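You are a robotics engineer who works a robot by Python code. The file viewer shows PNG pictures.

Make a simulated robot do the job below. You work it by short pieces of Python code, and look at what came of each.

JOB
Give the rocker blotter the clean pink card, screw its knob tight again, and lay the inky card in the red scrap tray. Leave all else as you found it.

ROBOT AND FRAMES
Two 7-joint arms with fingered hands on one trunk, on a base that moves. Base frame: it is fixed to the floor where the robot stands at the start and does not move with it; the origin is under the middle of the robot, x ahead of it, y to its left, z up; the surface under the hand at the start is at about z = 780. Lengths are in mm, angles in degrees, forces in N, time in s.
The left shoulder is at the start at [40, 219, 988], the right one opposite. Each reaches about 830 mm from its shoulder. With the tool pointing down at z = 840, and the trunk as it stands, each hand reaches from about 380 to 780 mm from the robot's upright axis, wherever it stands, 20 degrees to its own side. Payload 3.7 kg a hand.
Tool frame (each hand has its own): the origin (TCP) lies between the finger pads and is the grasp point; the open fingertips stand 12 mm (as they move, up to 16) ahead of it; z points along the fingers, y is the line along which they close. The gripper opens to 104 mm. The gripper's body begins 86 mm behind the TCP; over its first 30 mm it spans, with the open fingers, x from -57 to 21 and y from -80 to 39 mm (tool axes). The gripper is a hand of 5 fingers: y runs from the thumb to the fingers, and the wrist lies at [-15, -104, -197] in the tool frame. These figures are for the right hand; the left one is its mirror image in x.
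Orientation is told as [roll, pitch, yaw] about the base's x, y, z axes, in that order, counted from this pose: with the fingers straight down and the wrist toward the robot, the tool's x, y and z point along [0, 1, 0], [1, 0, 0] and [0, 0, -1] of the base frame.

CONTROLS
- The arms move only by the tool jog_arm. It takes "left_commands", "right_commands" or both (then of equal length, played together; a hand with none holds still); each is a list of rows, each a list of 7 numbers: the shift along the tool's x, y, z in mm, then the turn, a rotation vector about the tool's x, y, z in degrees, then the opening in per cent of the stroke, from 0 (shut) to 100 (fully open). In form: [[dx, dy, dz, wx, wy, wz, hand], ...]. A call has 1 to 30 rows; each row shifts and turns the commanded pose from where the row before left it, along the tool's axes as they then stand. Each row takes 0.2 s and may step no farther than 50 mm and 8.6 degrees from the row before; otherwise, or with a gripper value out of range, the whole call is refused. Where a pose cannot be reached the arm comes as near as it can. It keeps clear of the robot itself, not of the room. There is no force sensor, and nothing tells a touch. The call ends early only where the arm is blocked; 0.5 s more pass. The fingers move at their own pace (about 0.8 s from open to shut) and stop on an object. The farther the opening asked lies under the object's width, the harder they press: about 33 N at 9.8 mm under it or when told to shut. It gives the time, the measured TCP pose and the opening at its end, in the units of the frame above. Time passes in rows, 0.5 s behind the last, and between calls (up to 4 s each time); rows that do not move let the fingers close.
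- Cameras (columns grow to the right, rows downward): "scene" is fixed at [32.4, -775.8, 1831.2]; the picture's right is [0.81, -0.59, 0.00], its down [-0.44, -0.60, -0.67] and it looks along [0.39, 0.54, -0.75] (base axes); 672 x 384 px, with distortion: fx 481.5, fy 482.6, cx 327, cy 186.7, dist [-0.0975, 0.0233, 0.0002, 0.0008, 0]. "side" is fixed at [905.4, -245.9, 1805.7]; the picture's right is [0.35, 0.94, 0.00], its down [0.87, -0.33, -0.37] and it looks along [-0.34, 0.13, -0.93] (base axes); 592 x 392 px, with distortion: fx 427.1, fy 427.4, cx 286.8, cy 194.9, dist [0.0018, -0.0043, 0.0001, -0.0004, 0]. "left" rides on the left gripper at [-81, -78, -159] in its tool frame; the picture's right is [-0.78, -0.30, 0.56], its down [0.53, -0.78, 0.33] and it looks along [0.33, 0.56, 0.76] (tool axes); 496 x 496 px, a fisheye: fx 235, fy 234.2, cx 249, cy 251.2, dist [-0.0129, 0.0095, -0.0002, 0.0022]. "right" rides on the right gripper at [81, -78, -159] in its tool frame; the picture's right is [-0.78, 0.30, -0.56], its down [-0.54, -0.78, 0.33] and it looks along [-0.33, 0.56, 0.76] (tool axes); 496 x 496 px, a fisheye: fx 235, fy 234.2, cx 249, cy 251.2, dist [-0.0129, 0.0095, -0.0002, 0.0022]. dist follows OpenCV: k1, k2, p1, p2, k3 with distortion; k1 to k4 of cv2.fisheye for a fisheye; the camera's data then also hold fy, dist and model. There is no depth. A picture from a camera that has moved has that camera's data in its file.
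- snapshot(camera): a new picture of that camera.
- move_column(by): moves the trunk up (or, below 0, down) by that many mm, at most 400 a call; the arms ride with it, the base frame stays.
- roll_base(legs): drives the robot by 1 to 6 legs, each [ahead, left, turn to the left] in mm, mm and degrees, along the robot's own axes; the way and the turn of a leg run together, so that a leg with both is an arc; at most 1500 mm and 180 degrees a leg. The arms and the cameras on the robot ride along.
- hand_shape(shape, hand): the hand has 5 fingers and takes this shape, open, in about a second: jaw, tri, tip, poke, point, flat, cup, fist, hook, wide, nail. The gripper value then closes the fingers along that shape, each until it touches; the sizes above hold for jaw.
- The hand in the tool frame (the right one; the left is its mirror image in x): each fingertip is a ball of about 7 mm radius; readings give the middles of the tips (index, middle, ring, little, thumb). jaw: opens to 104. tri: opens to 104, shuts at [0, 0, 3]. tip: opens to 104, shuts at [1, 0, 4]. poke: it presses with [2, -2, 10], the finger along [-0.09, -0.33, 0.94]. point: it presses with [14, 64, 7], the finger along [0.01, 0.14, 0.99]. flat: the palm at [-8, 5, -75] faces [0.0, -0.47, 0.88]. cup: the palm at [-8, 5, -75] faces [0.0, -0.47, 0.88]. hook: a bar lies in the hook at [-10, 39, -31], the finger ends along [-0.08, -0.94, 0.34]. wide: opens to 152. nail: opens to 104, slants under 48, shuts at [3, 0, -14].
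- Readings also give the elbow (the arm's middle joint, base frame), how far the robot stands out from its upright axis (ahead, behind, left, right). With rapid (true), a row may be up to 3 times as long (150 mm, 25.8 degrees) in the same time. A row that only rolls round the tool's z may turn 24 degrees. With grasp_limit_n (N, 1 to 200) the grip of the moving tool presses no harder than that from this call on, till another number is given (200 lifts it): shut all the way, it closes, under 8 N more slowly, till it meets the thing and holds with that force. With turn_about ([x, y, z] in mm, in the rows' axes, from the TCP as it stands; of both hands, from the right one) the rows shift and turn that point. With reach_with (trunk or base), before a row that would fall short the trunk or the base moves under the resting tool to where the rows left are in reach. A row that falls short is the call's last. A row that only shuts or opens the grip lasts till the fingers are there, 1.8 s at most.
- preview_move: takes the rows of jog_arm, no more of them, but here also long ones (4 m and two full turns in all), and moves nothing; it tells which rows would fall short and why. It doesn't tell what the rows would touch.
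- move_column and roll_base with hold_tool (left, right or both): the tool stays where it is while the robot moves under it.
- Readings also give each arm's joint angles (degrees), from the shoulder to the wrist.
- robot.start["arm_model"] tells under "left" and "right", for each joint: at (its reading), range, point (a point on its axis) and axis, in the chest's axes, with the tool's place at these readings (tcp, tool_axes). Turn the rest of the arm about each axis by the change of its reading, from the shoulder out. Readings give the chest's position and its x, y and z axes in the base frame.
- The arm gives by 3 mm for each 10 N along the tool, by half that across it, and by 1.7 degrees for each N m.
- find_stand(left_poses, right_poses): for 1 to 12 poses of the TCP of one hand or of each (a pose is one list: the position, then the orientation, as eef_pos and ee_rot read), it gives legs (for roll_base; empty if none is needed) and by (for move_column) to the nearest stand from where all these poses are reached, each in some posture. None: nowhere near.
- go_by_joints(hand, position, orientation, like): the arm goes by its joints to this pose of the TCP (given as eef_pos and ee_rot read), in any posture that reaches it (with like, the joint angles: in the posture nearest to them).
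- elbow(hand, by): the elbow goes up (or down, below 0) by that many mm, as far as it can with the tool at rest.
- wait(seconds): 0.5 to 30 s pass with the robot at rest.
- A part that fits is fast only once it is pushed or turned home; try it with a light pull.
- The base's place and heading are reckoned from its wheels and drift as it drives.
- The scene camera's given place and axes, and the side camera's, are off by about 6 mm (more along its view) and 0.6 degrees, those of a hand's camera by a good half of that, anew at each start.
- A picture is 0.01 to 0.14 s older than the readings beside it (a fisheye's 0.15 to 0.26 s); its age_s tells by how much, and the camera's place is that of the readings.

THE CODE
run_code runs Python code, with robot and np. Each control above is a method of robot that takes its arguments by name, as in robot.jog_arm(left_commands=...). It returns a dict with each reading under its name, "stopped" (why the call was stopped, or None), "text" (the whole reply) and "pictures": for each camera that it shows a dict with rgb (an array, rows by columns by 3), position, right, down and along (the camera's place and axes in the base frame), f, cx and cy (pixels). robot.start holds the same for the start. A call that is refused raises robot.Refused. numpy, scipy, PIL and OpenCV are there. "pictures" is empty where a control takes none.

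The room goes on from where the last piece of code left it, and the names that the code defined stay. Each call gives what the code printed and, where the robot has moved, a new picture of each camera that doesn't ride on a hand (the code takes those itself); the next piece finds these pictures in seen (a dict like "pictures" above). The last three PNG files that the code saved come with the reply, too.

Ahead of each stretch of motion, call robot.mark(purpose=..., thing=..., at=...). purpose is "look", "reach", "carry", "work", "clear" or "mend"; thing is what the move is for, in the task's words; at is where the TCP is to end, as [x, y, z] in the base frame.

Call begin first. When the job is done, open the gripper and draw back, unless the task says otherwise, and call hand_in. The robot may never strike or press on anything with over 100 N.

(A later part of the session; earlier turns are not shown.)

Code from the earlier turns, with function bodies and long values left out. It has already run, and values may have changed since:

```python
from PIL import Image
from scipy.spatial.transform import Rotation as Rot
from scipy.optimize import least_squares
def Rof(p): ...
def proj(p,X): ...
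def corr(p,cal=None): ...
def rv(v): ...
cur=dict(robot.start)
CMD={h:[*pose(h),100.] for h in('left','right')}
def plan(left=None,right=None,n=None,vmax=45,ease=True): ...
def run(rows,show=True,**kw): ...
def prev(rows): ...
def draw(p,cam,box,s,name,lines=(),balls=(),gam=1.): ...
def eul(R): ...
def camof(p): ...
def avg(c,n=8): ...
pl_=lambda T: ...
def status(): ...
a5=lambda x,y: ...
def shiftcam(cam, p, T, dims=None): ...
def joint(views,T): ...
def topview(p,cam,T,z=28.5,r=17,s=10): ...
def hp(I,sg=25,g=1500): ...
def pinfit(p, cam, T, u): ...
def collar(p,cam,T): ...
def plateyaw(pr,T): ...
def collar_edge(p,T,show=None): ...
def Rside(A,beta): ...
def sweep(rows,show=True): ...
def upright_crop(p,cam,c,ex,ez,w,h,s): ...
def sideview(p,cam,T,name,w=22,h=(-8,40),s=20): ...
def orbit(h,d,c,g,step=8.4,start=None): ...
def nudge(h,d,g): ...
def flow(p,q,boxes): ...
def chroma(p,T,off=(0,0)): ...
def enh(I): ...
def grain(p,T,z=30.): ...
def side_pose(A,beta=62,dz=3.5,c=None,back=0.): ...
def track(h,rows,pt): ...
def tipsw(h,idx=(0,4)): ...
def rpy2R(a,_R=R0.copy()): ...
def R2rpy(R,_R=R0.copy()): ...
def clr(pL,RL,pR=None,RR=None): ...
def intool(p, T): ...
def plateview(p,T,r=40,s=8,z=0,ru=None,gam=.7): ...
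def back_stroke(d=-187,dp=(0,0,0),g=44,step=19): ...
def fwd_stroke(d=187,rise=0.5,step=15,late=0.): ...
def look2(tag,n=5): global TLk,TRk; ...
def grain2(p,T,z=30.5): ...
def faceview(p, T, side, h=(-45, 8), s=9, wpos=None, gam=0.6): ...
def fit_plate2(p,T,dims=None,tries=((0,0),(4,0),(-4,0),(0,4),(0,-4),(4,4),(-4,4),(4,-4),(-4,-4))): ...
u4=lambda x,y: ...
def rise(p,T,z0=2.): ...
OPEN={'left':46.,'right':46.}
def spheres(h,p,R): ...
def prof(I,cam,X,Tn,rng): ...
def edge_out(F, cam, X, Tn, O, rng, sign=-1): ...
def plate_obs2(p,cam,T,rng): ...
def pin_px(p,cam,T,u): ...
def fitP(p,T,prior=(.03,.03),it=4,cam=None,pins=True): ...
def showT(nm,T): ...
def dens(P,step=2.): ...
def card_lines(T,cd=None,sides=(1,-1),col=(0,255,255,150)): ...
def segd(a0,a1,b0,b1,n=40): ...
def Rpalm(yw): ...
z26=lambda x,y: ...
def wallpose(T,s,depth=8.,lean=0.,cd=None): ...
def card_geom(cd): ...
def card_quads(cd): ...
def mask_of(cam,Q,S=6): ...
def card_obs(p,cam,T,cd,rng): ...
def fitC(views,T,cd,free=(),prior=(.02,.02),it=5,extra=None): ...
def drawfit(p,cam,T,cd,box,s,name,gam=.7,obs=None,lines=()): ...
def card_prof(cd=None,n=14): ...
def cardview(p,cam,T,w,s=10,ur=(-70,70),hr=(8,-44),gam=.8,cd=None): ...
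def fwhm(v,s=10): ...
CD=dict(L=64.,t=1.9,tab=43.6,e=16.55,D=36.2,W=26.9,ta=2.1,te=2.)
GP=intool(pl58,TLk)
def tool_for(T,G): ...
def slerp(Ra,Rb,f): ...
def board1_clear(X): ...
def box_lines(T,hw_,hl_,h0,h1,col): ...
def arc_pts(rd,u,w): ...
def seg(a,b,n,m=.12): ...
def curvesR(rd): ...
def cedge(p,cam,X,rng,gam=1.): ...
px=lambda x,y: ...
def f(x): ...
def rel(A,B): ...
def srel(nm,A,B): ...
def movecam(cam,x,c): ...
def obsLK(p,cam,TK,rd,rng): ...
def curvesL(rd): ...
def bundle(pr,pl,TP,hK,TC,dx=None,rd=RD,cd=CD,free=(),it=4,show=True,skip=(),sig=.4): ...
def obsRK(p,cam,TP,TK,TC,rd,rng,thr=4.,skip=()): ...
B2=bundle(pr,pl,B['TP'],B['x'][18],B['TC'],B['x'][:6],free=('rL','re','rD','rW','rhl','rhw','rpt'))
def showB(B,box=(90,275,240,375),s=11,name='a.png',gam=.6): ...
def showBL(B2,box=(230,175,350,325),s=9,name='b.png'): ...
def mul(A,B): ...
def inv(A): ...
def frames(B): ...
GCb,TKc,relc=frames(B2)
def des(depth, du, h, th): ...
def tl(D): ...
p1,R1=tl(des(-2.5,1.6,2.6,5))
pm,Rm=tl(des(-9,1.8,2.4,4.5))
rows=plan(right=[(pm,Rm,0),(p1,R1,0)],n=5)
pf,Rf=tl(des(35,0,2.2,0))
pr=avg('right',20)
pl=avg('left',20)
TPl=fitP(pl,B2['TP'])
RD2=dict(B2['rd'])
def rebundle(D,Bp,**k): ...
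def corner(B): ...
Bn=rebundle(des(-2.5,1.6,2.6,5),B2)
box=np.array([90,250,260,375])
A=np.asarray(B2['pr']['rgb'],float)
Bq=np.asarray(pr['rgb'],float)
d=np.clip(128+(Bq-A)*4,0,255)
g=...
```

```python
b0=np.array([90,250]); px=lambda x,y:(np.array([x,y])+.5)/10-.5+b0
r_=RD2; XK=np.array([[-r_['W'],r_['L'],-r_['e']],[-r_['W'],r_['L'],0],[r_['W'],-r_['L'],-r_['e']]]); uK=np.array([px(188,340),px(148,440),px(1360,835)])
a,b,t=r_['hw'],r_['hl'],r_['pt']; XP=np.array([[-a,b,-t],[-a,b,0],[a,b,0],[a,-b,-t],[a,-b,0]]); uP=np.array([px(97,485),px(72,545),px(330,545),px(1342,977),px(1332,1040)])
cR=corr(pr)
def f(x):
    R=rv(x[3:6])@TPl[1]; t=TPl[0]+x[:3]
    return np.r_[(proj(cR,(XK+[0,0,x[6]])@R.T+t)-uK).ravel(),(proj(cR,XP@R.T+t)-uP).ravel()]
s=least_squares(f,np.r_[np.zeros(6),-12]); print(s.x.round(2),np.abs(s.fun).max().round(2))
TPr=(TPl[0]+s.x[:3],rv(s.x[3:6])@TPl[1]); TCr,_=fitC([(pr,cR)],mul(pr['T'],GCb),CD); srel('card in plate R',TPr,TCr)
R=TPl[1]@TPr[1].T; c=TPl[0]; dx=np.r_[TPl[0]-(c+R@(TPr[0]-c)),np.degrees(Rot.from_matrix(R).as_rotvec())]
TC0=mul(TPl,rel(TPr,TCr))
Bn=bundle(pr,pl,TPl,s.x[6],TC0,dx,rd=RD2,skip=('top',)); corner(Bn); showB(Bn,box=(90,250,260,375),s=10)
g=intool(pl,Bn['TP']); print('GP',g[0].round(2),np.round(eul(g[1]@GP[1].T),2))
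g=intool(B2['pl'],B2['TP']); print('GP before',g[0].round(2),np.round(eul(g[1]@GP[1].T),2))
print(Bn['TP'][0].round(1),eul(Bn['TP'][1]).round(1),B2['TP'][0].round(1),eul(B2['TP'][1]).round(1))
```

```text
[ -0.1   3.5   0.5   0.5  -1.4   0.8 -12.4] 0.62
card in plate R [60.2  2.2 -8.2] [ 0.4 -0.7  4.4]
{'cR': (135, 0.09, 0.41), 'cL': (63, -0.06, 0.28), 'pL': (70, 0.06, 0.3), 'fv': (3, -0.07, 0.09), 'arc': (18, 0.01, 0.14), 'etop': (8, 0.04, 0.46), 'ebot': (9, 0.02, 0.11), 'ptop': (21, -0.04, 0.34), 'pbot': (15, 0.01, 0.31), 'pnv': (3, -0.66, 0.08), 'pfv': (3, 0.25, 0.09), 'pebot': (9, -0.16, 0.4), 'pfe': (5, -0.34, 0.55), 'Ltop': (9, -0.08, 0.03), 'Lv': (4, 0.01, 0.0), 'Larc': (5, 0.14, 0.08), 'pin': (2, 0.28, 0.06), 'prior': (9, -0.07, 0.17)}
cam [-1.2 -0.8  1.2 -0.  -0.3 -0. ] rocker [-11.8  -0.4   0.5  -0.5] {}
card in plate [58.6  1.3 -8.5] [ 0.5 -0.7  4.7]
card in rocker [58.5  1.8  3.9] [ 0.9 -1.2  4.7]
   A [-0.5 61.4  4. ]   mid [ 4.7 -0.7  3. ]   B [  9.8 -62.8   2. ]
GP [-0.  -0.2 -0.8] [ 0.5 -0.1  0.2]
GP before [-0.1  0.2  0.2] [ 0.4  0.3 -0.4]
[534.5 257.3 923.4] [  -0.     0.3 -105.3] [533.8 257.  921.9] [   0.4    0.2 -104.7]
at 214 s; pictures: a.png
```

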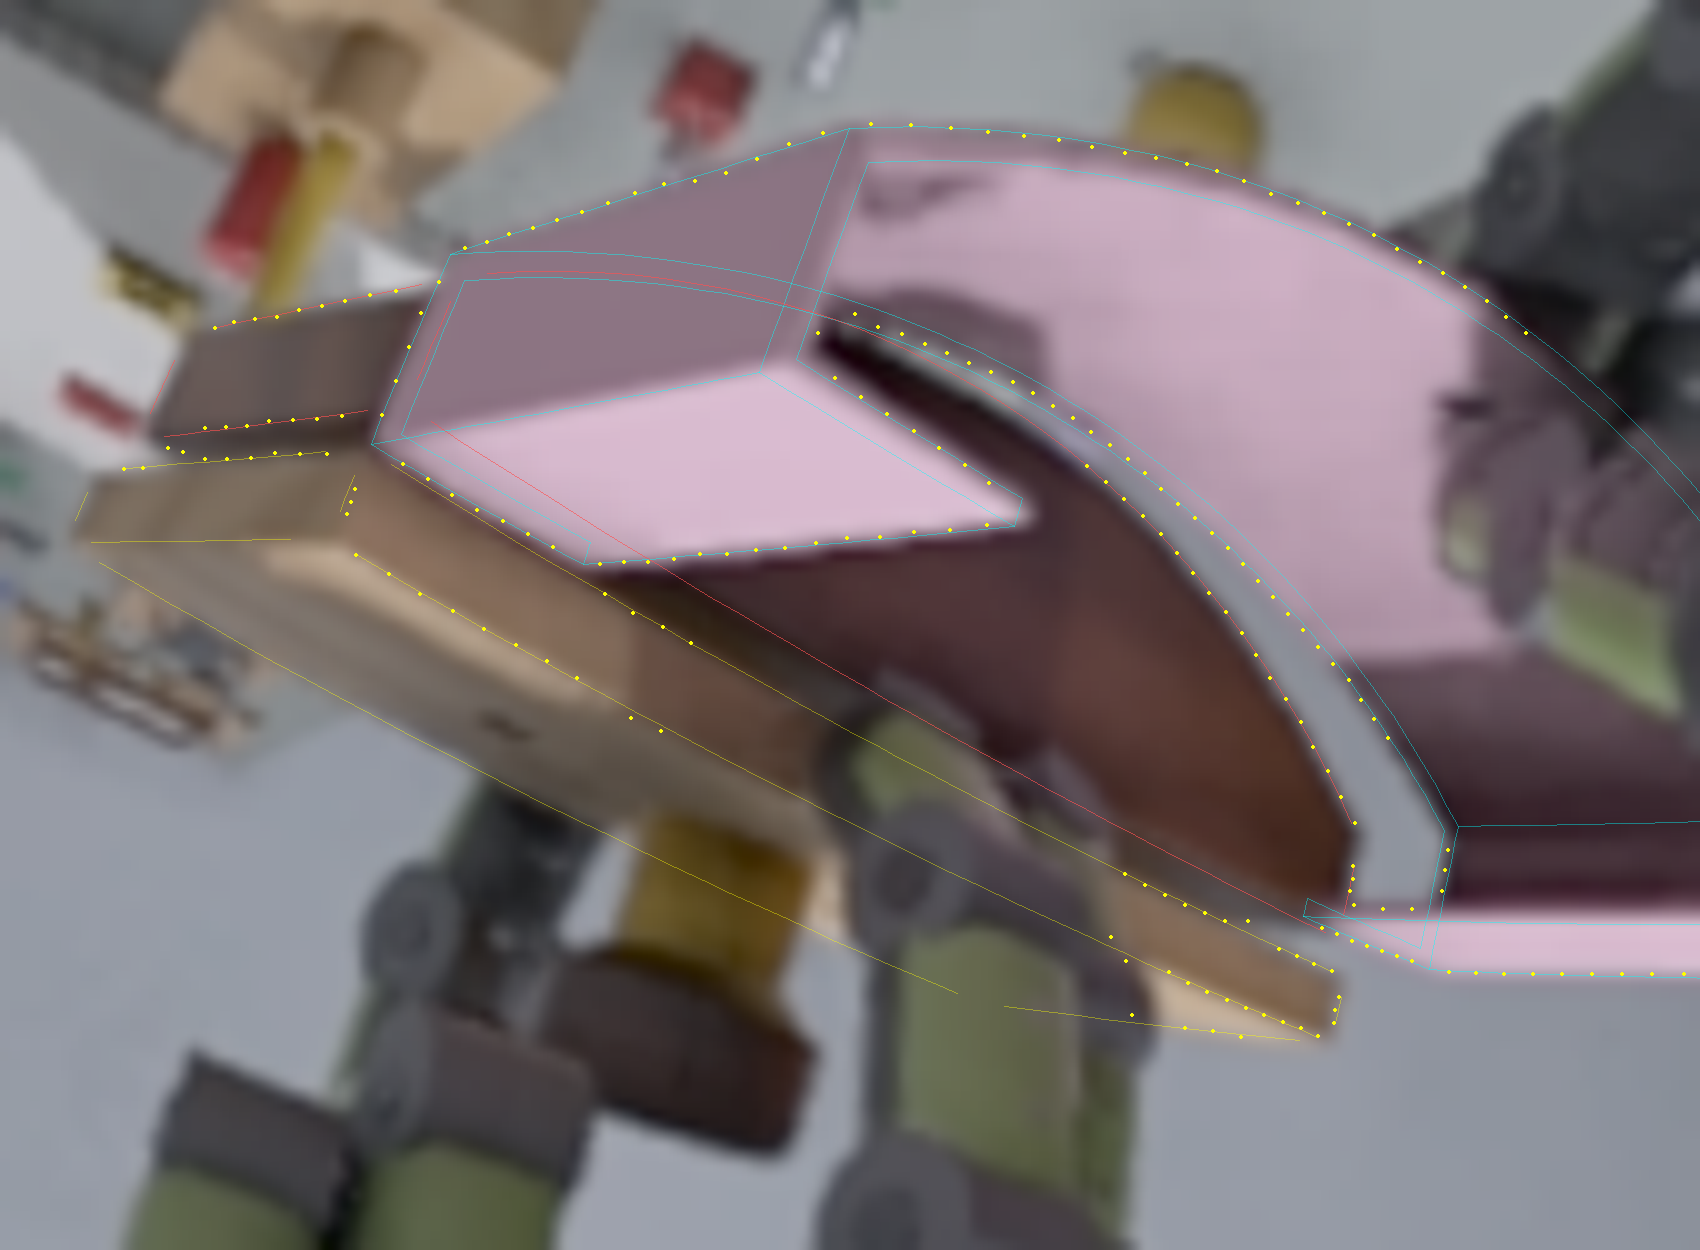

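```python
GCb,TKc,relc=frames(Bn); print(GCb[0].round(2),relc[0].round(2),eul(relc[1]).round(2),TKc[0].round(1),eul(TKc[1]).round(1))
def keyrows(keys,g=0):
    out=[]; p,R=CMD['right'][0].copy(),CMD['right'][1].copy()
    for q,Q in keys:
        out.append([*map(float,R.T@(q-p)),*map(float,np.degrees(Rot.from_matrix(R.T@Q).as_rotvec())),float(g)]); p,R=q,Q
    return out
ks=[tl(des(*a)) for a in[(-.6,1.2,2.9,4.8),(-.3,2.4,2.9,5),(1.5,2.4,2.9,5),(3.2,2.1,2.8,5),(4.5,1.6,2.7,5)]]
rows={'right':keyrows(ks)}; print(np.round(rows['right'],2))
robot.mark(purpose='work',thing='clean pink card',at=[float(x) for x in ks[-1][0]])
r=run(rows); status()
pr0,pl0=pr,pl; pr=avg('right',20); pl=avg('left',20); print(cur['time_s'])
draw(pr,corr(pr),np.array([90,250,260,375]),10,'a.png',gam=.6); draw(pl,corr(pl),np.array([180,175,350,325]),8,'b.png',gam=.7)
```

```text
[ 14.2 -38.5  12.8] [58.6  1.5  3.3] [ 0.9 -0.7  4.7] [533.3 258.1 910.1] [  -0.7    0.2 -105.1]
[[ 1.   0.5 -1.2  1.  -0.2  0.6  0. ]
 [ 1.3 -0.1 -0.5 -0.  -0.2 -0.   0. ]
 [ 0.7 -0.2  1.6  0.   0.   0.   0. ]
 [ 0.4 -0.1  1.7  0.   0.   0.   0. ]
 [ 0.1  0.   1.4  0.   0.   0.   0. ]]
t 215.7 stopped: None
  left [535.6, 256.6, 922.8] [-0.9, 0.1, -105.3] open 44.5 q [ 111.   52. -104.  103.  136.  -71.  -61.]
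  right [508.8, 186.8, 879.1] [-65.4, 82.1, -146.2] open 0.0 q [ 74.  35. -80. 110. -72.  53. -31.]
  err right [2.3 0.3 2.3] [-0.2 -0.1  0. ]
 t 215.7 psi -105.3 Lerr [0.9 1.2 2.2] [-0.2  0.1 -0.1] Rerr [2.3 0.3 2.3] [-0.2 -0.1  0. ]
    L [[-8.2, 30.4, 3.3], [8.4, 31.2, 3.7], [24.8, -4.1, -65.9], [0.4, -32.5, 2.6]] R [[9.2, 3.8, 3.5], [-9.4, 4.9, 3.7], [0.6, -7.3, 1.4]]
215.7
at 216 s; pictures: scene, side, a.png, b.png
```

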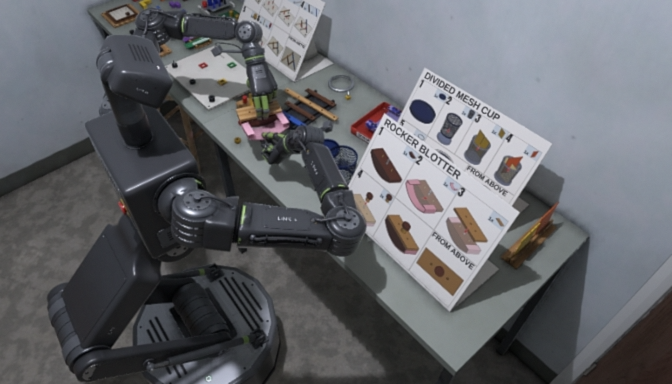

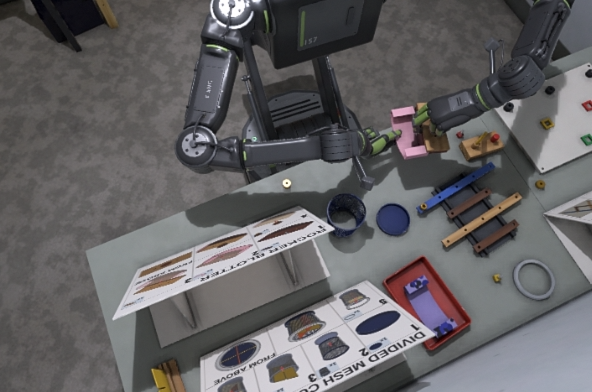

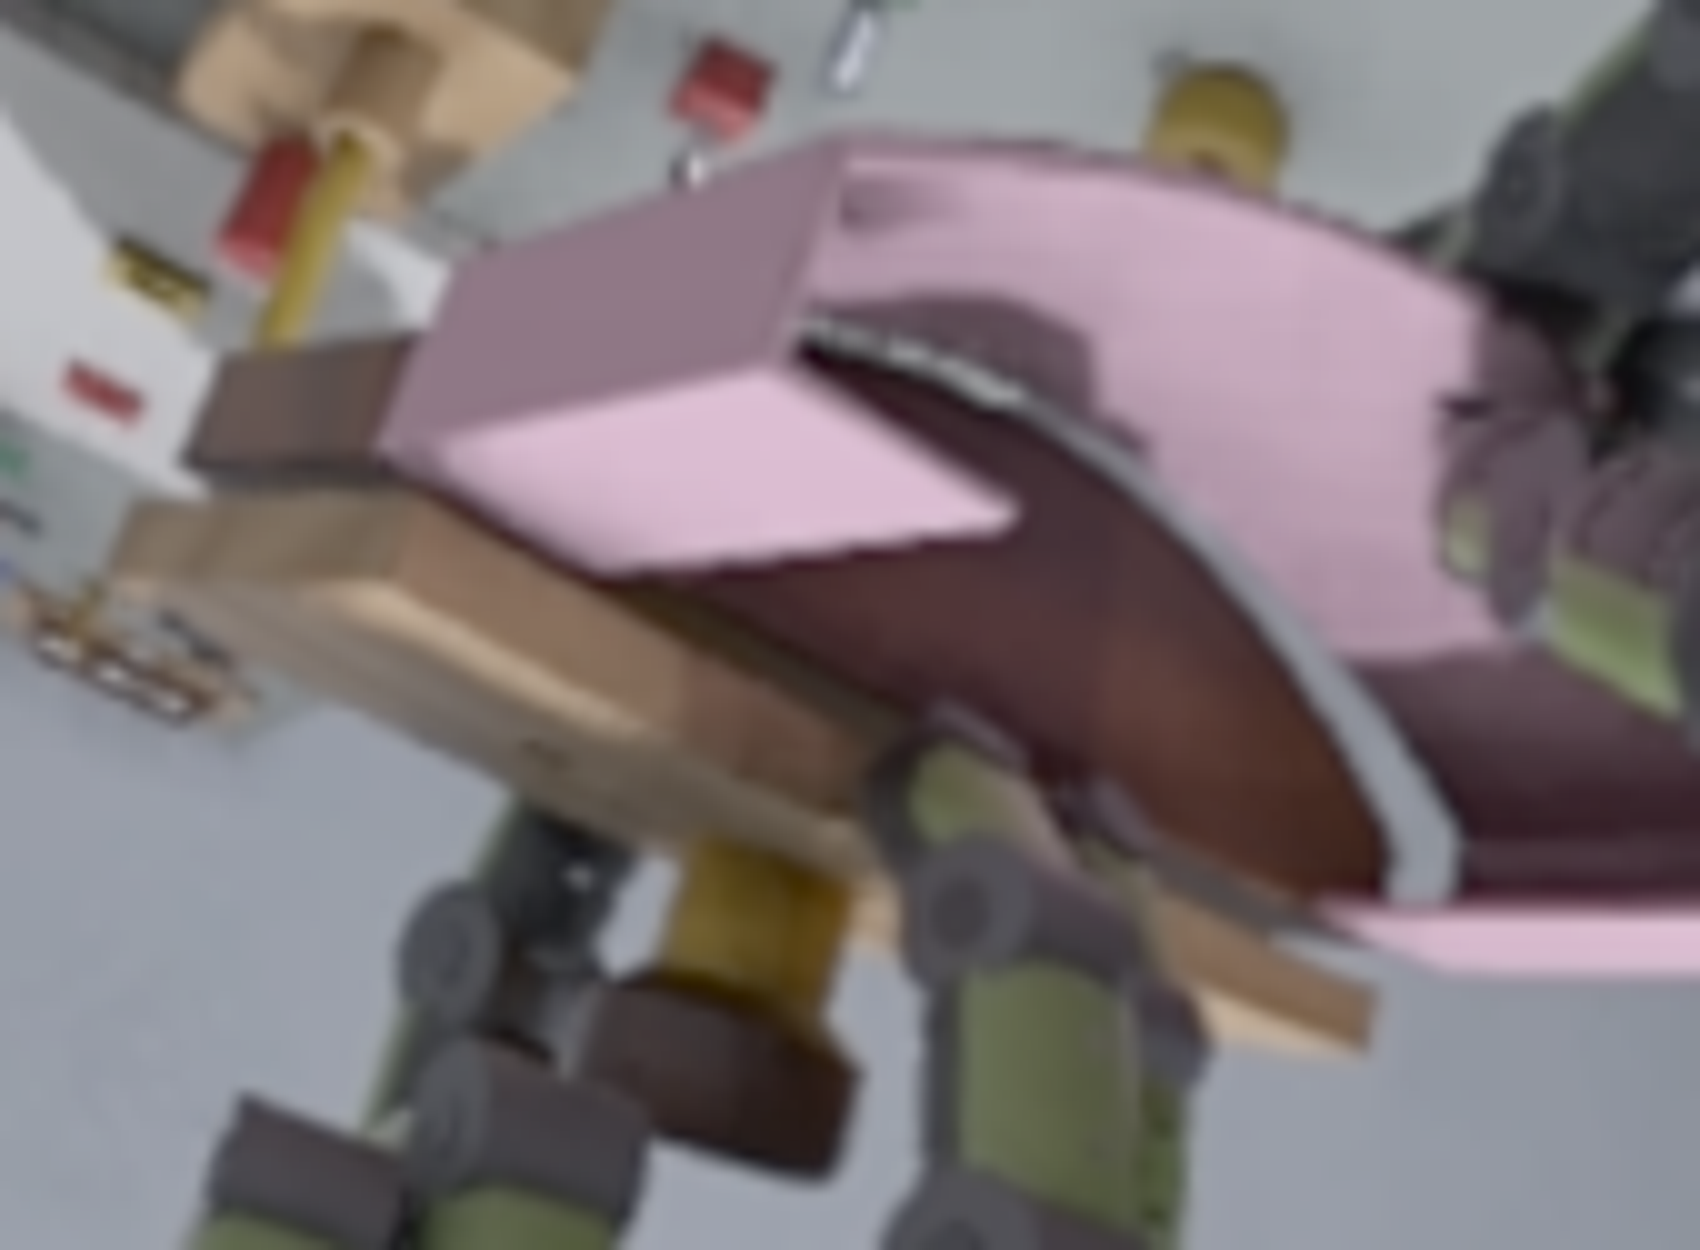

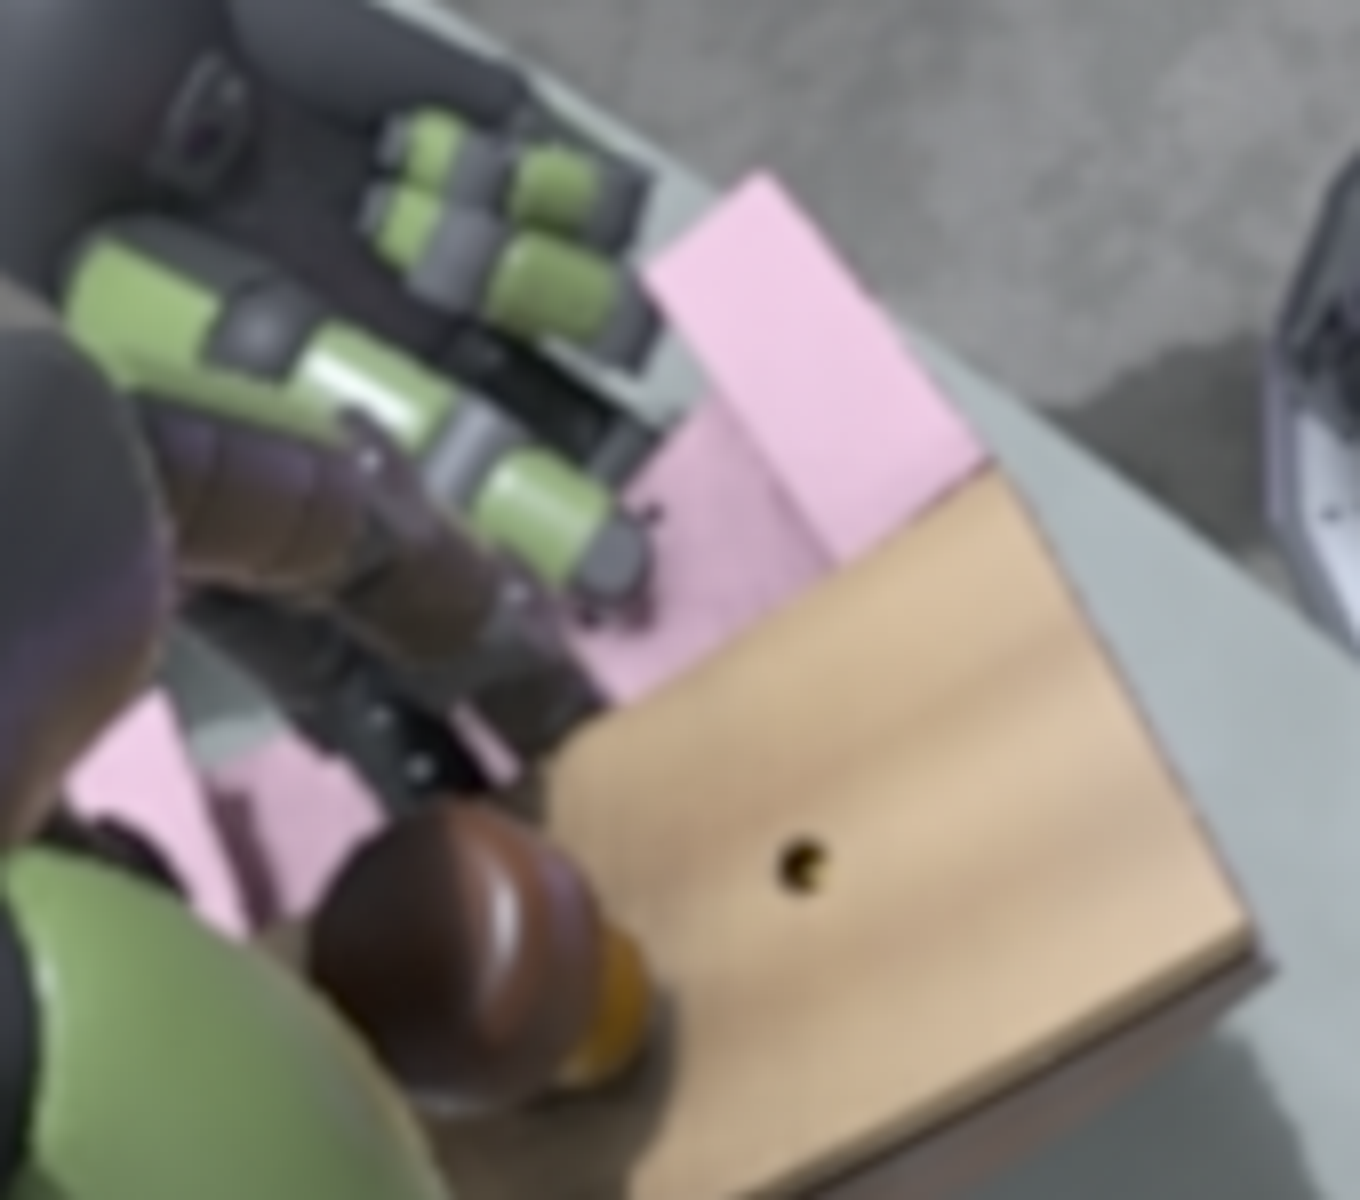

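```python
def refit(pts,Bp,b0=(90,250),s_=10,skip=('top',),TCg=None):
    global TPl
    b0=np.array(b0); px=lambda x,y:(np.array([x,y])+.5)/s_-.5+b0; r_=RD2; a,b,t=r_['hw'],r_['hl'],r_['pt']; W,L,e=r_['W'],r_['L'],r_['e']
    M={'kbb':([-W,L,-e],1),'kbt':([-W,L,0],1),'kfb':([W,-L,-e],1),'pbb':([-a,b,-t],0),'pbt':([-a,b,0],0),'pft':([a,b,0],0),'pfb':([a,b,-t],0),'pBb':([a,-b,-t],0),'pBt':([a,-b,0],0)}
    X=np.array([M[k][0] for k in pts]); k_=np.array([M[k][1] for k in pts])[:,None]; U=np.array([px(*v) for v in pts.values()]); cR=corr(pr)
    TPl=fitP(pl,Bp['TP'])
    def f(x):
        R=rv(x[3:6])@TPl[1]; t=TPl[0]+x[:3]; return np.r_[(proj(cR,(X+k_*[0,0,x[6]])@R.T+t)-U).ravel(),x[:3]*.02,x[3:6]*.1,(x[6]+11.9)*.1]
    s=least_squares(f,np.r_[np.zeros(6),-12]); print('pts',s.x.round(2),np.abs(s.fun).max().round(2))
    TPr=(TPl[0]+s.x[:3],rv(s.x[3:6])@TPl[1]); camof(pr); TCr,_=fitC([(pr,cR)],mul(pr['T'],GCb),CD); srel('card in plate R',TPr,TCr); g2=intool(pr,TCr); print('GC',g2[0].round(2),np.round(eul(g2[1]@GCb[1].T),2))
    R=TPl[1]@TPr[1].T; c=TPl[0]; dx=np.r_[TPl[0]-(c+R@(TPr[0]-c)),np.degrees(Rot.from_matrix(R).as_rotvec())]
    B=bundle(pr,pl,TPl,s.x[6],mul(TPl,rel(TPr,TCr)),dx,rd=RD2,skip=skip); corner(B)
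    g=intool(pl,TPl); print('GP(left only)',g[0].round(2),np.round(eul(g[1]@GP[1].T),2)); g=intool(pl,B['TP']); print('GP',g[0].round(2),np.round(eul(g[1]@GP[1].T),2))
    return B
Bm=refit(dict(kbb=(225,358),kbt=(186,462),pbb=(135,505),pbt=(108,572),pft=(392,580),pBb=(1382,988),pBt=(1370,1052)),Bn)
showB(Bm,box=(90,250,260,375),s=10); showBL(Bm,box=(180,175,350,325),s=8)
```

```text
pts [ -1.7   5.5   2.    1.9   0.6   0.1 -12.7] 0.65
card in plate R [56.   5.4 -9. ] [-0.2 -1.7  6.3]
GC [ 13.8 -38.3  13.7] [-0.9 -1.1  0.3]
{'cR': (136, 0.05, 0.46), 'cL': (68, -0.05, 0.25), 'pL': (72, 0.09, 0.26), 'fv': (2, 0.01, 0.1), 'arc': (17, 0.03, 0.19), 'etop': (7, -0.12, 0.17), 'ebot': (7, 0.09, 0.12), 'ptop': (20, -0.06, 0.25), 'pbot': (17, -0.02, 0.33), 'pnv': (4, -0.55, 0.15), 'pfv': (3, 0.14, 0.05), 'pebot': (9, -0.07, 0.21), 'pfe': (5, -0.45, 0.55), 'Ltop': (10, -0.13, 0.03), 'Lv': (4, 0.01, 0.02), 'Larc': (5, 0.13, 0.06), 'pin': (2, 0.24, 0.0), 'prior': (9, -0.13, 0.25)}
cam [-0.  -3.4 -0.8  0.1 -0.8  0.1] rocker [-11.8  -0.6   0.2  -0.8] {}
card in plate [ 54.7   4.2 -10. ] [-0.2 -1.   6.6]
card in rocker [54.7  5.   2. ] [ 0.3 -1.2  6.6]
   A [-6.3 63.4  1.8]   mid [0.9 1.5 1.4]   B [  8.  -60.4   0.9]
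GP(left only) [0.8 0.2 0.3] [-0.5  0.5  0.2]
GP [-0.  -0.3 -1.1] [0.8 0.3 0.3]
at 216 s; pictures: a.png, b.png
```

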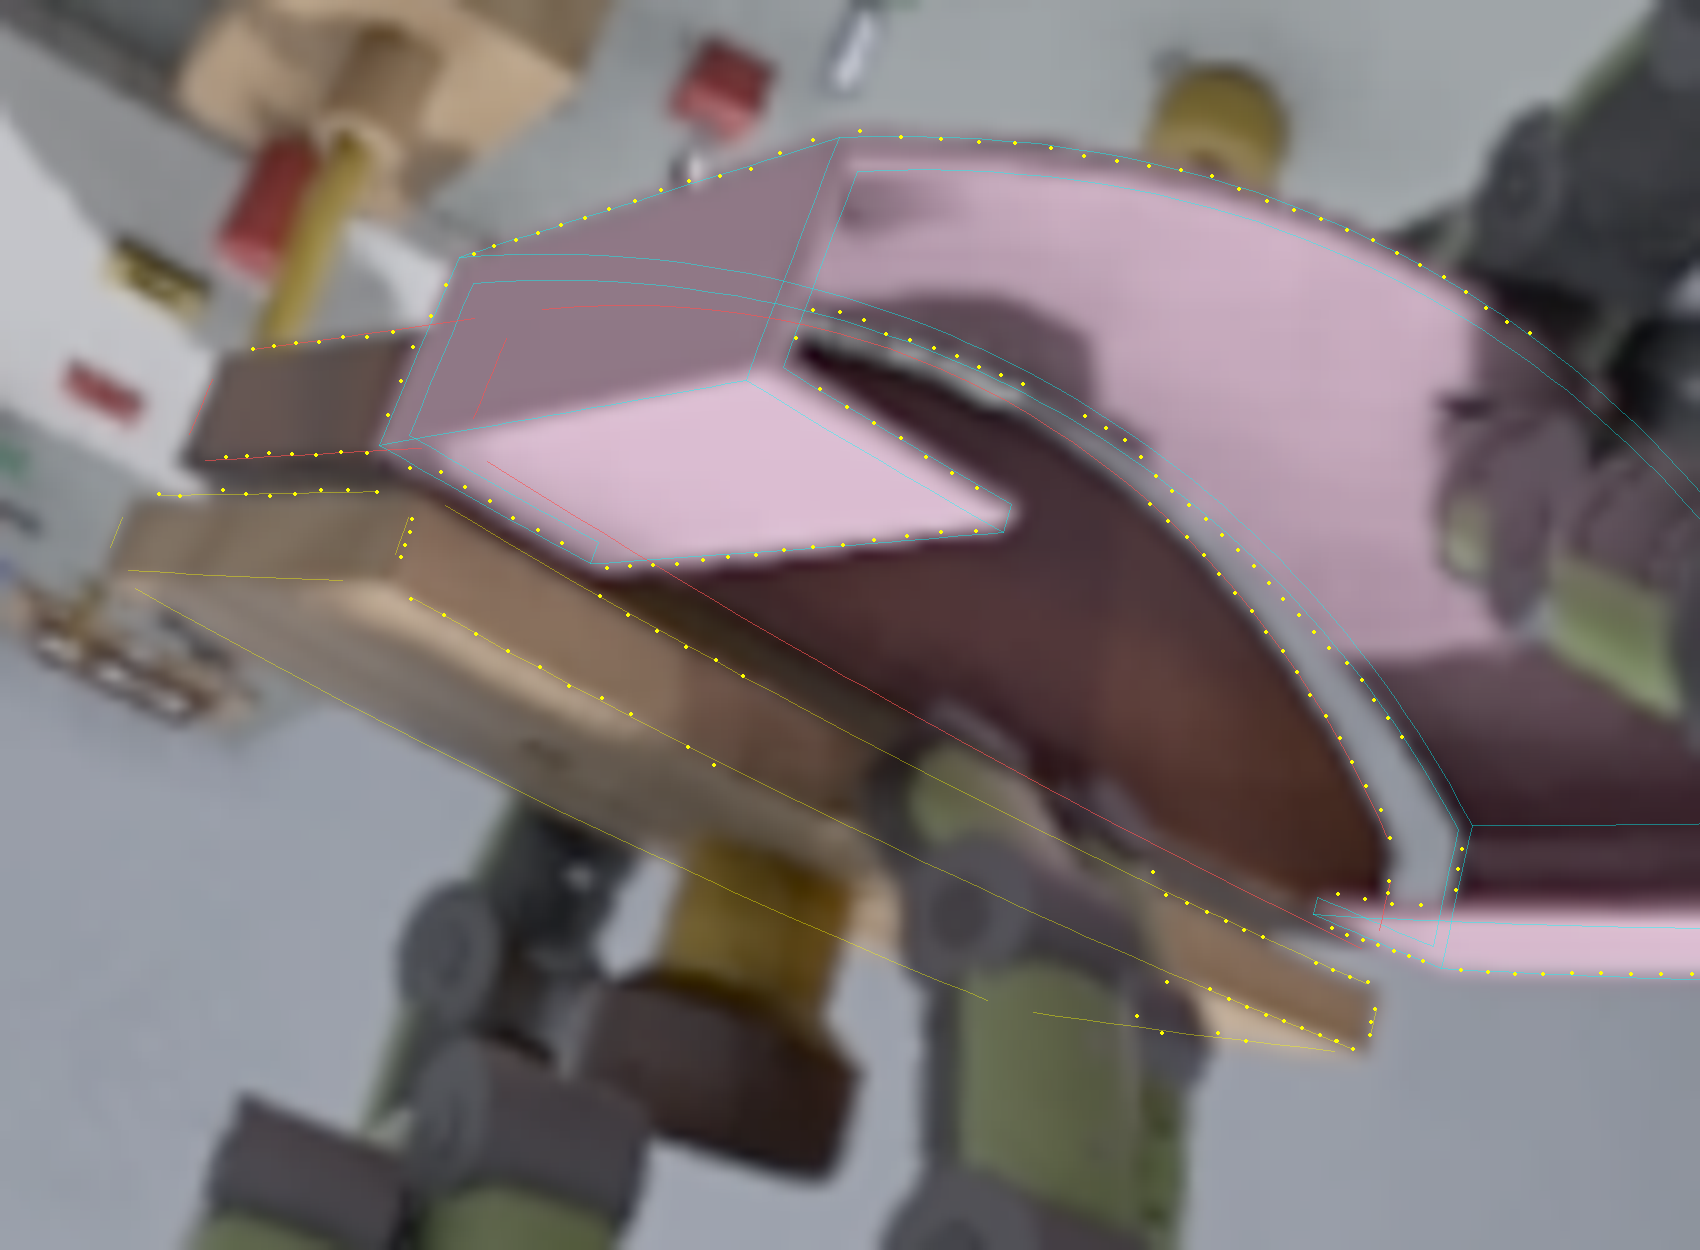

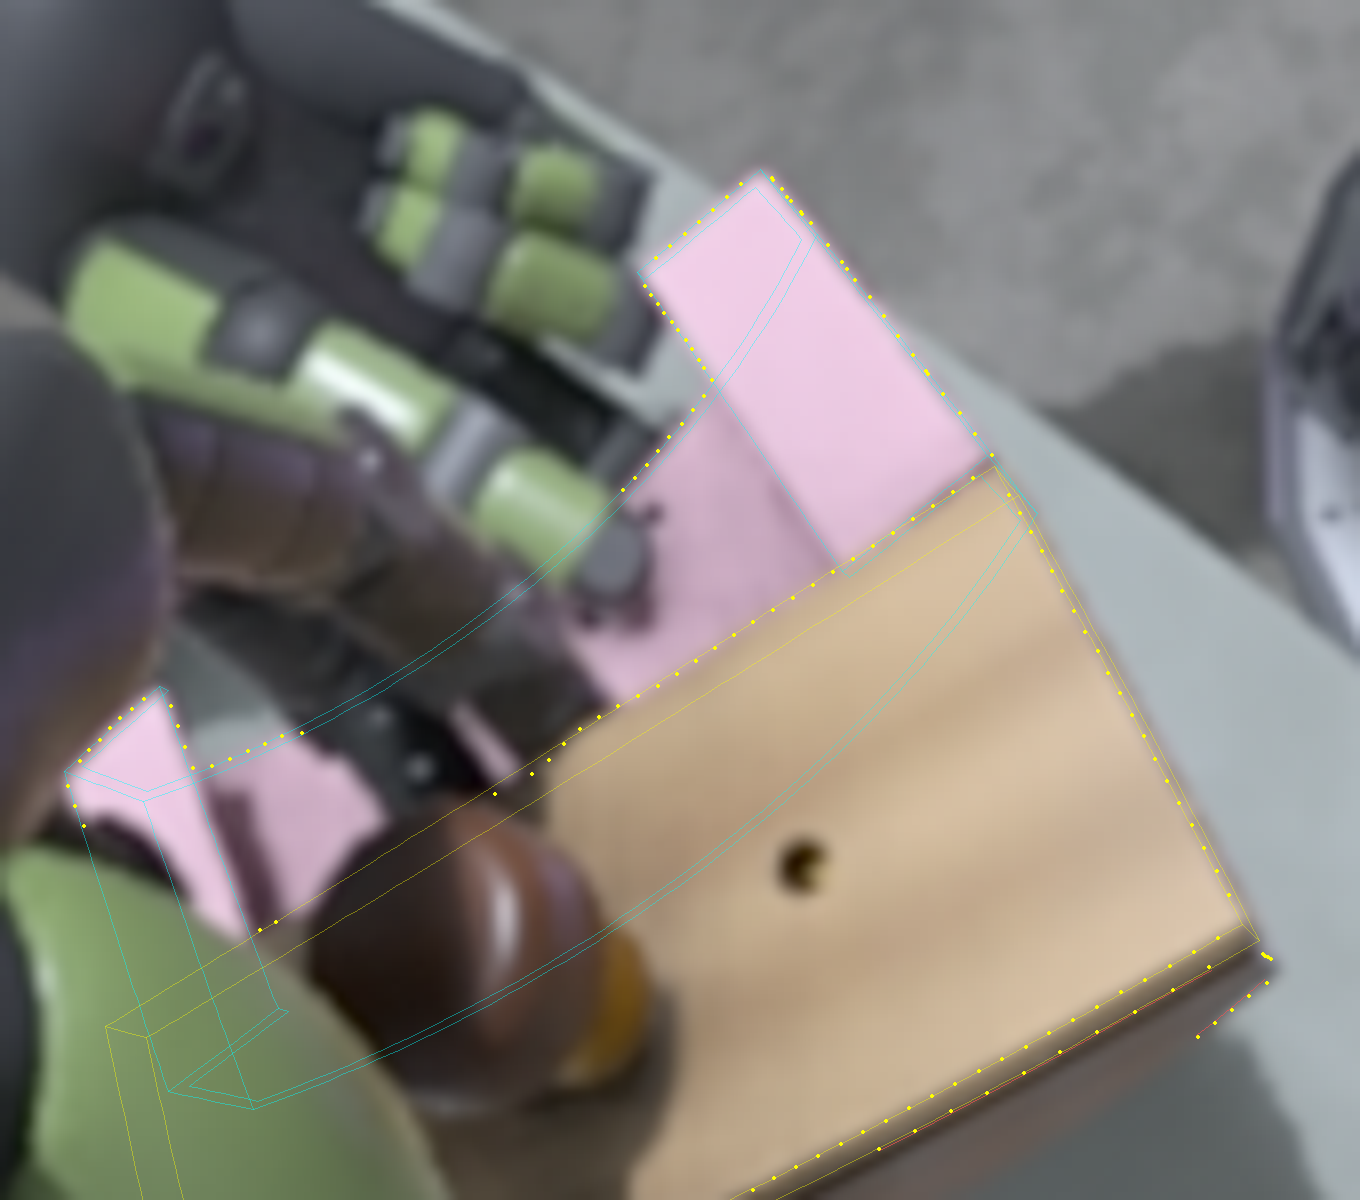

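```python
GCb,TKc,relc=frames(Bm); print(GCb[0].round(2),relc[0].round(2),eul(relc[1]).round(2),TKc[0].round(1),eul(TKc[1]).round(1))
ks=[tl(des(*a)) for a in[(6.4,.3,2.4,6.2),(6.8,-.8,2.6,5.4),(7.3,-.9,2.7,4.4),(7.8,-.8,2.7,3.4),(8.4,-.6,2.6,2.5),(9.2,-.4,2.5,1.7)]]
rows={'right':keyrows(ks)}; print(np.round(rows['right'],2))
robot.mark(purpose='work',thing='clean pink card',at=[float(x) for x in ks[-1][0]])
r=run(rows); status()
pr0,pl0=pr,pl; pr=avg('right',20); pl=avg('left',20); print(cur['time_s'])
draw(pr,corr(pr),np.array([90,250,260,375]),10,'a.png',gam=.6); draw(pl,corr(pl),np.array([180,175,350,325]),8,'b.png',gam=.7)
```

```text
[ 13.7 -38.3  13.8] [54.7  4.6  1.9] [ 0.4 -1.1  6.6] [532.5 258.9 910.8] [  -1.2    0.3 -105.7]
[[-1.2 -0.2  1.9  1.2  0.2  0.   0. ]
 [-1.1 -0.2  2.   0.1  0.8  0.   0. ]
 [-0.2 -0.2  1.9  0.1  1.   0.1  0. ]
 [-0.  -0.1  1.9  0.1  1.   0.1  0. ]
 [ 0.1 -0.   1.8  0.1  0.9  0.   0. ]
 [ 0.2 -0.   1.9  0.1  0.8  0.   0. ]]
t 217.4 stopped: None
  left [535.4, 256.6, 922.9] [-0.9, 0.1, -105.3] open 44.4 q [ 111.   52. -104.  103.  136.  -71.  -61.]
  right [503.9, 198.3, 878.7] [-74.7, 82.2, -160.3] open 0.0 q [ 75.  35. -82. 114. -78.  47. -21.]
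  err right [0.8 0.9 1.3] [-0.   0.2  0. ]
 t 217.4 psi -105.3 Lerr [0.7 1.2 2.3] [-0.2  0.1 -0.1] Rerr [0.8 0.9 1.3] [-0.   0.2  0. ]
    L [[-8.2, 30.4, 3.3], [9.0, 29.9, 3.5], [24.8, -4.1, -65.9], [-1.3, -31.8, 3.2]] R [[9.2, 3.8, 3.5], [-8.5, 3.9, 3.4], [0.6, -7.3, 1.4]]
217.4
at 217 s; pictures: scene, side, a.png, b.png
```

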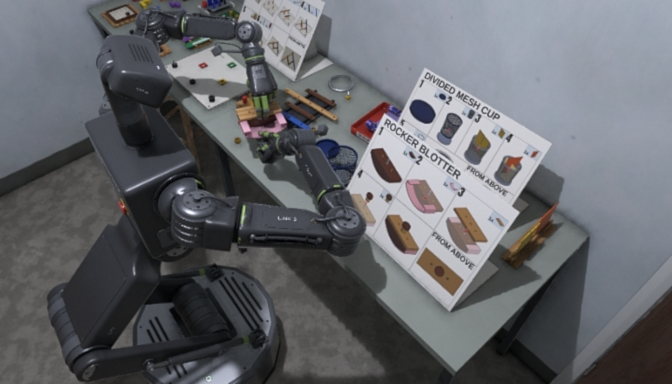

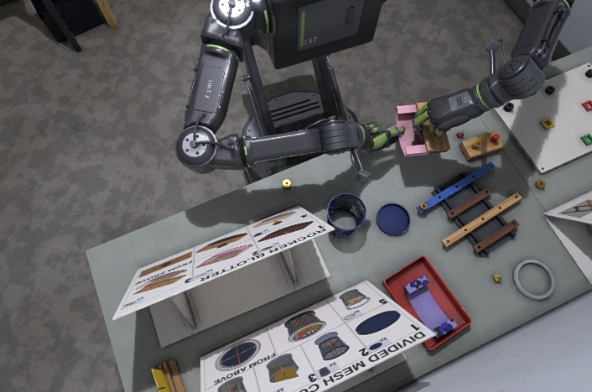

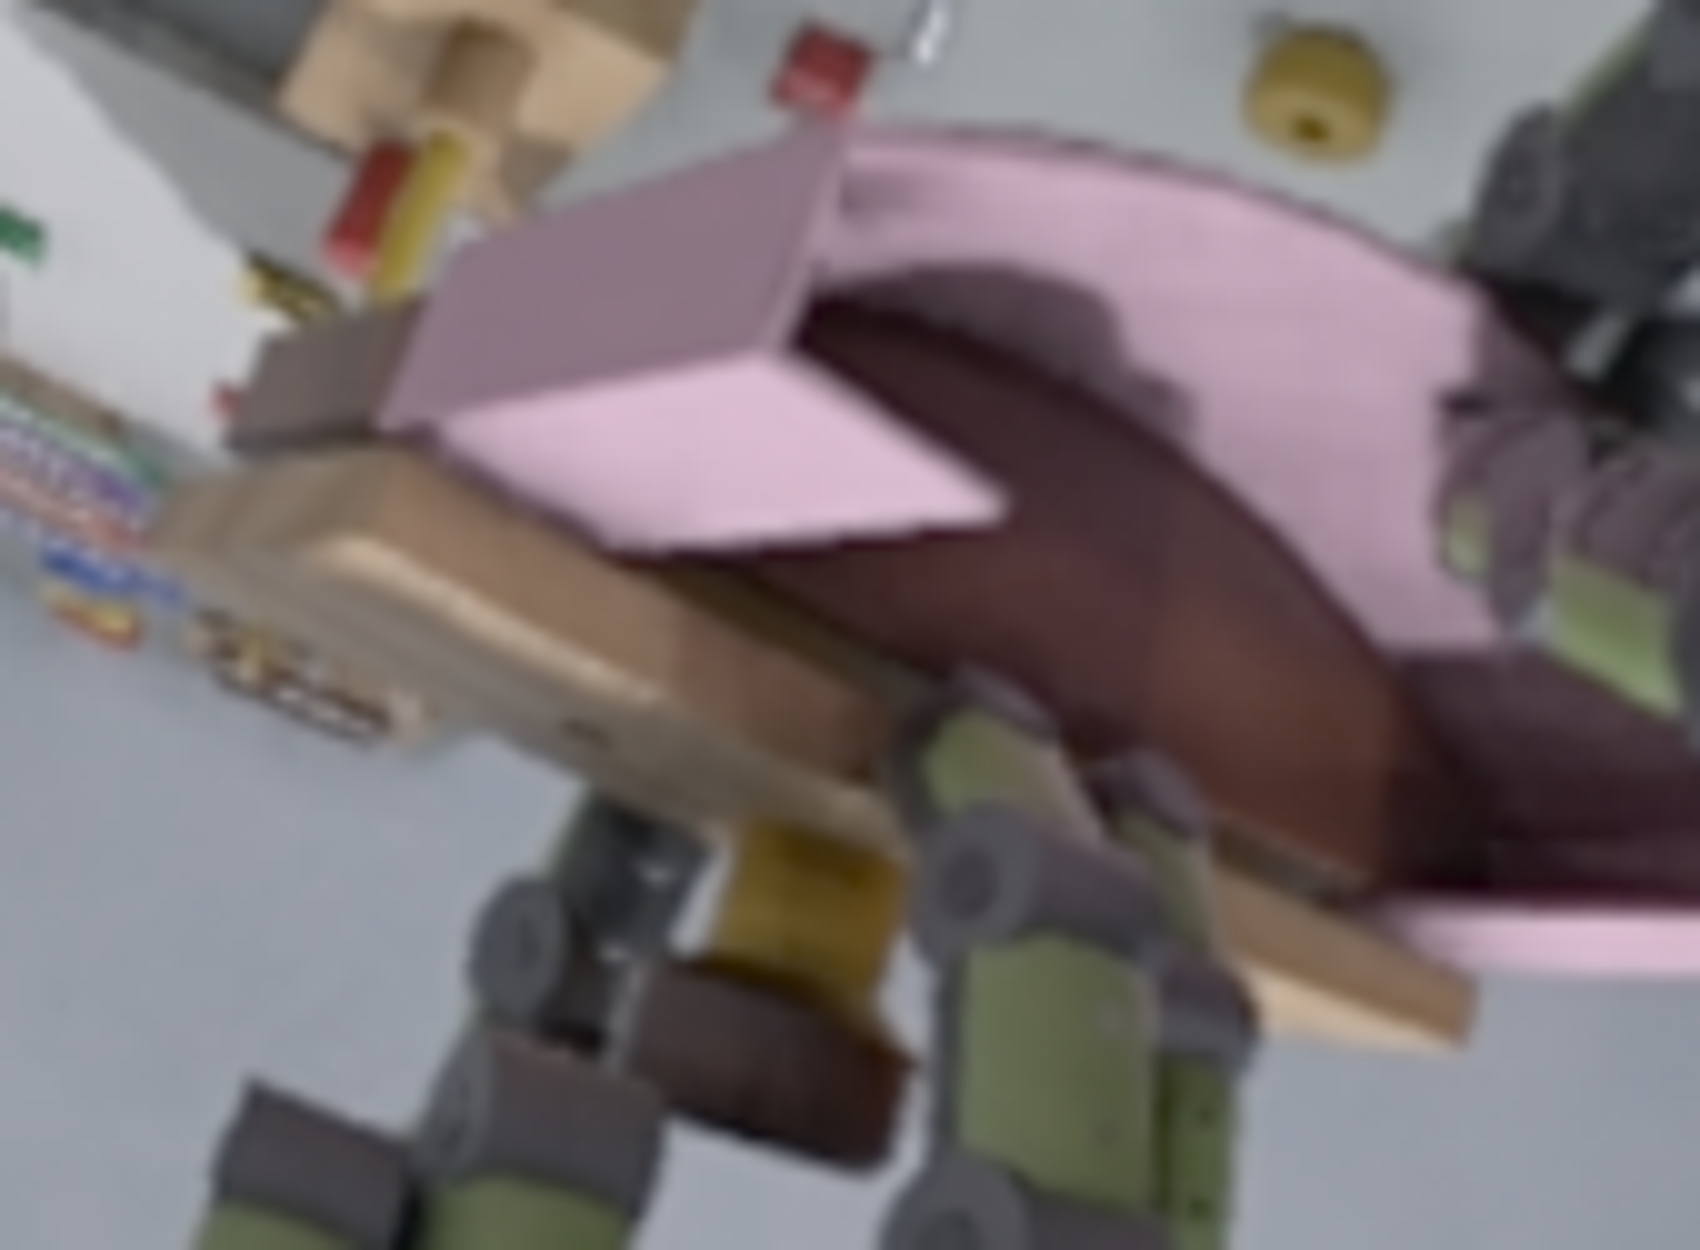

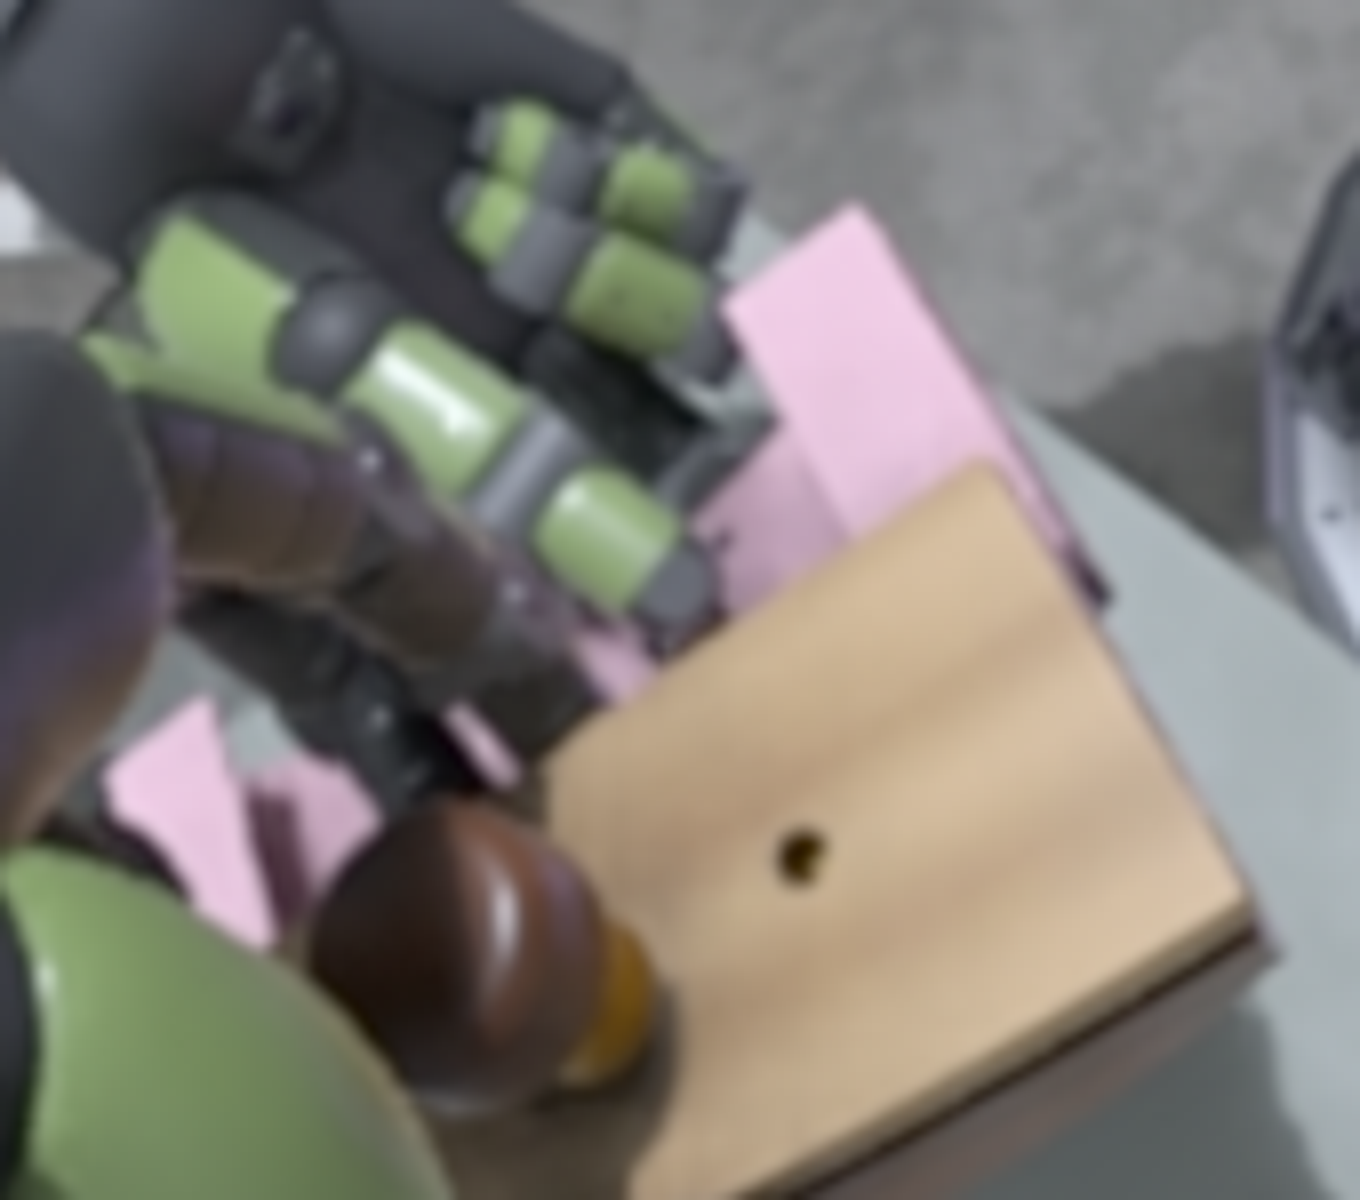

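```python
Bo=refit(dict(kbb=(268,335),kbt=(226,440),pbb=(178,490),pbt=(150,552),pft=(370,535),pBb=(1480,985),pBt=(1468,1048)),Bm,skip=('top','fv'))
showB(Bo,box=(90,250,260,375),s=10); showBL(Bo,box=(180,175,350,325),s=8)
```

```text
pts [ -1.4   3.4   0.8   1.1   0.6   0.1 -13.1] 0.55
card in plate R [ 45.4  -2.1 -10.3] [-0.4 -2.9  0.7]
GC [ 13.3 -36.5  15.9] [-2.3 -0.8  1.6]
{'cR': (93, 0.07, 0.5), 'cL': (61, 0.02, 0.36), 'pL': (68, 0.03, 0.41), 'etop': (7, 0.0, 0.16), 'ebot': (8, -0.08, 0.48), 'ptop': (21, 0.01, 0.29), 'pbot': (10, -0.09, 0.14), 'pnv': (4, -0.12, 0.22), 'pfv': (3, -0.27, 0.13), 'pebot': (8, -0.23, 0.27), 'pfe': (7, 0.14, 0.59), 'Ltop': (10, -0.12, 0.05), 'Lv': (4, 0.04, 0.04), 'Larc': (4, 0.6, 0.08), 'pin': (2, 0.13, 0.04), 'prior': (9, -0.05, 0.19)}
cam [ 0.7 -2.5  1.6  1.2 -1.4 -0.1] rocker [-11.9  -0.5  -0.2  -0.2] {}
card in plate [46.  -1.3 -9.9] [-0.3 -1.1 -0.1]
card in rocker [46.  -1.1  1.8] [ 0.2 -0.9 -0.1]
   A [-7.9 61.1  1.7]   mid [-8.  -1.2  1.5]   B [ -8.  -63.5   1.3]
GP(left only) [0.1 0.2 0.3] [-0.1 -0.9 -1.2]
GP [-0.6 -0.5 -1.7] [ 1.2 -0.6 -1.4]
at 217 s; pictures: a.png, b.png
```

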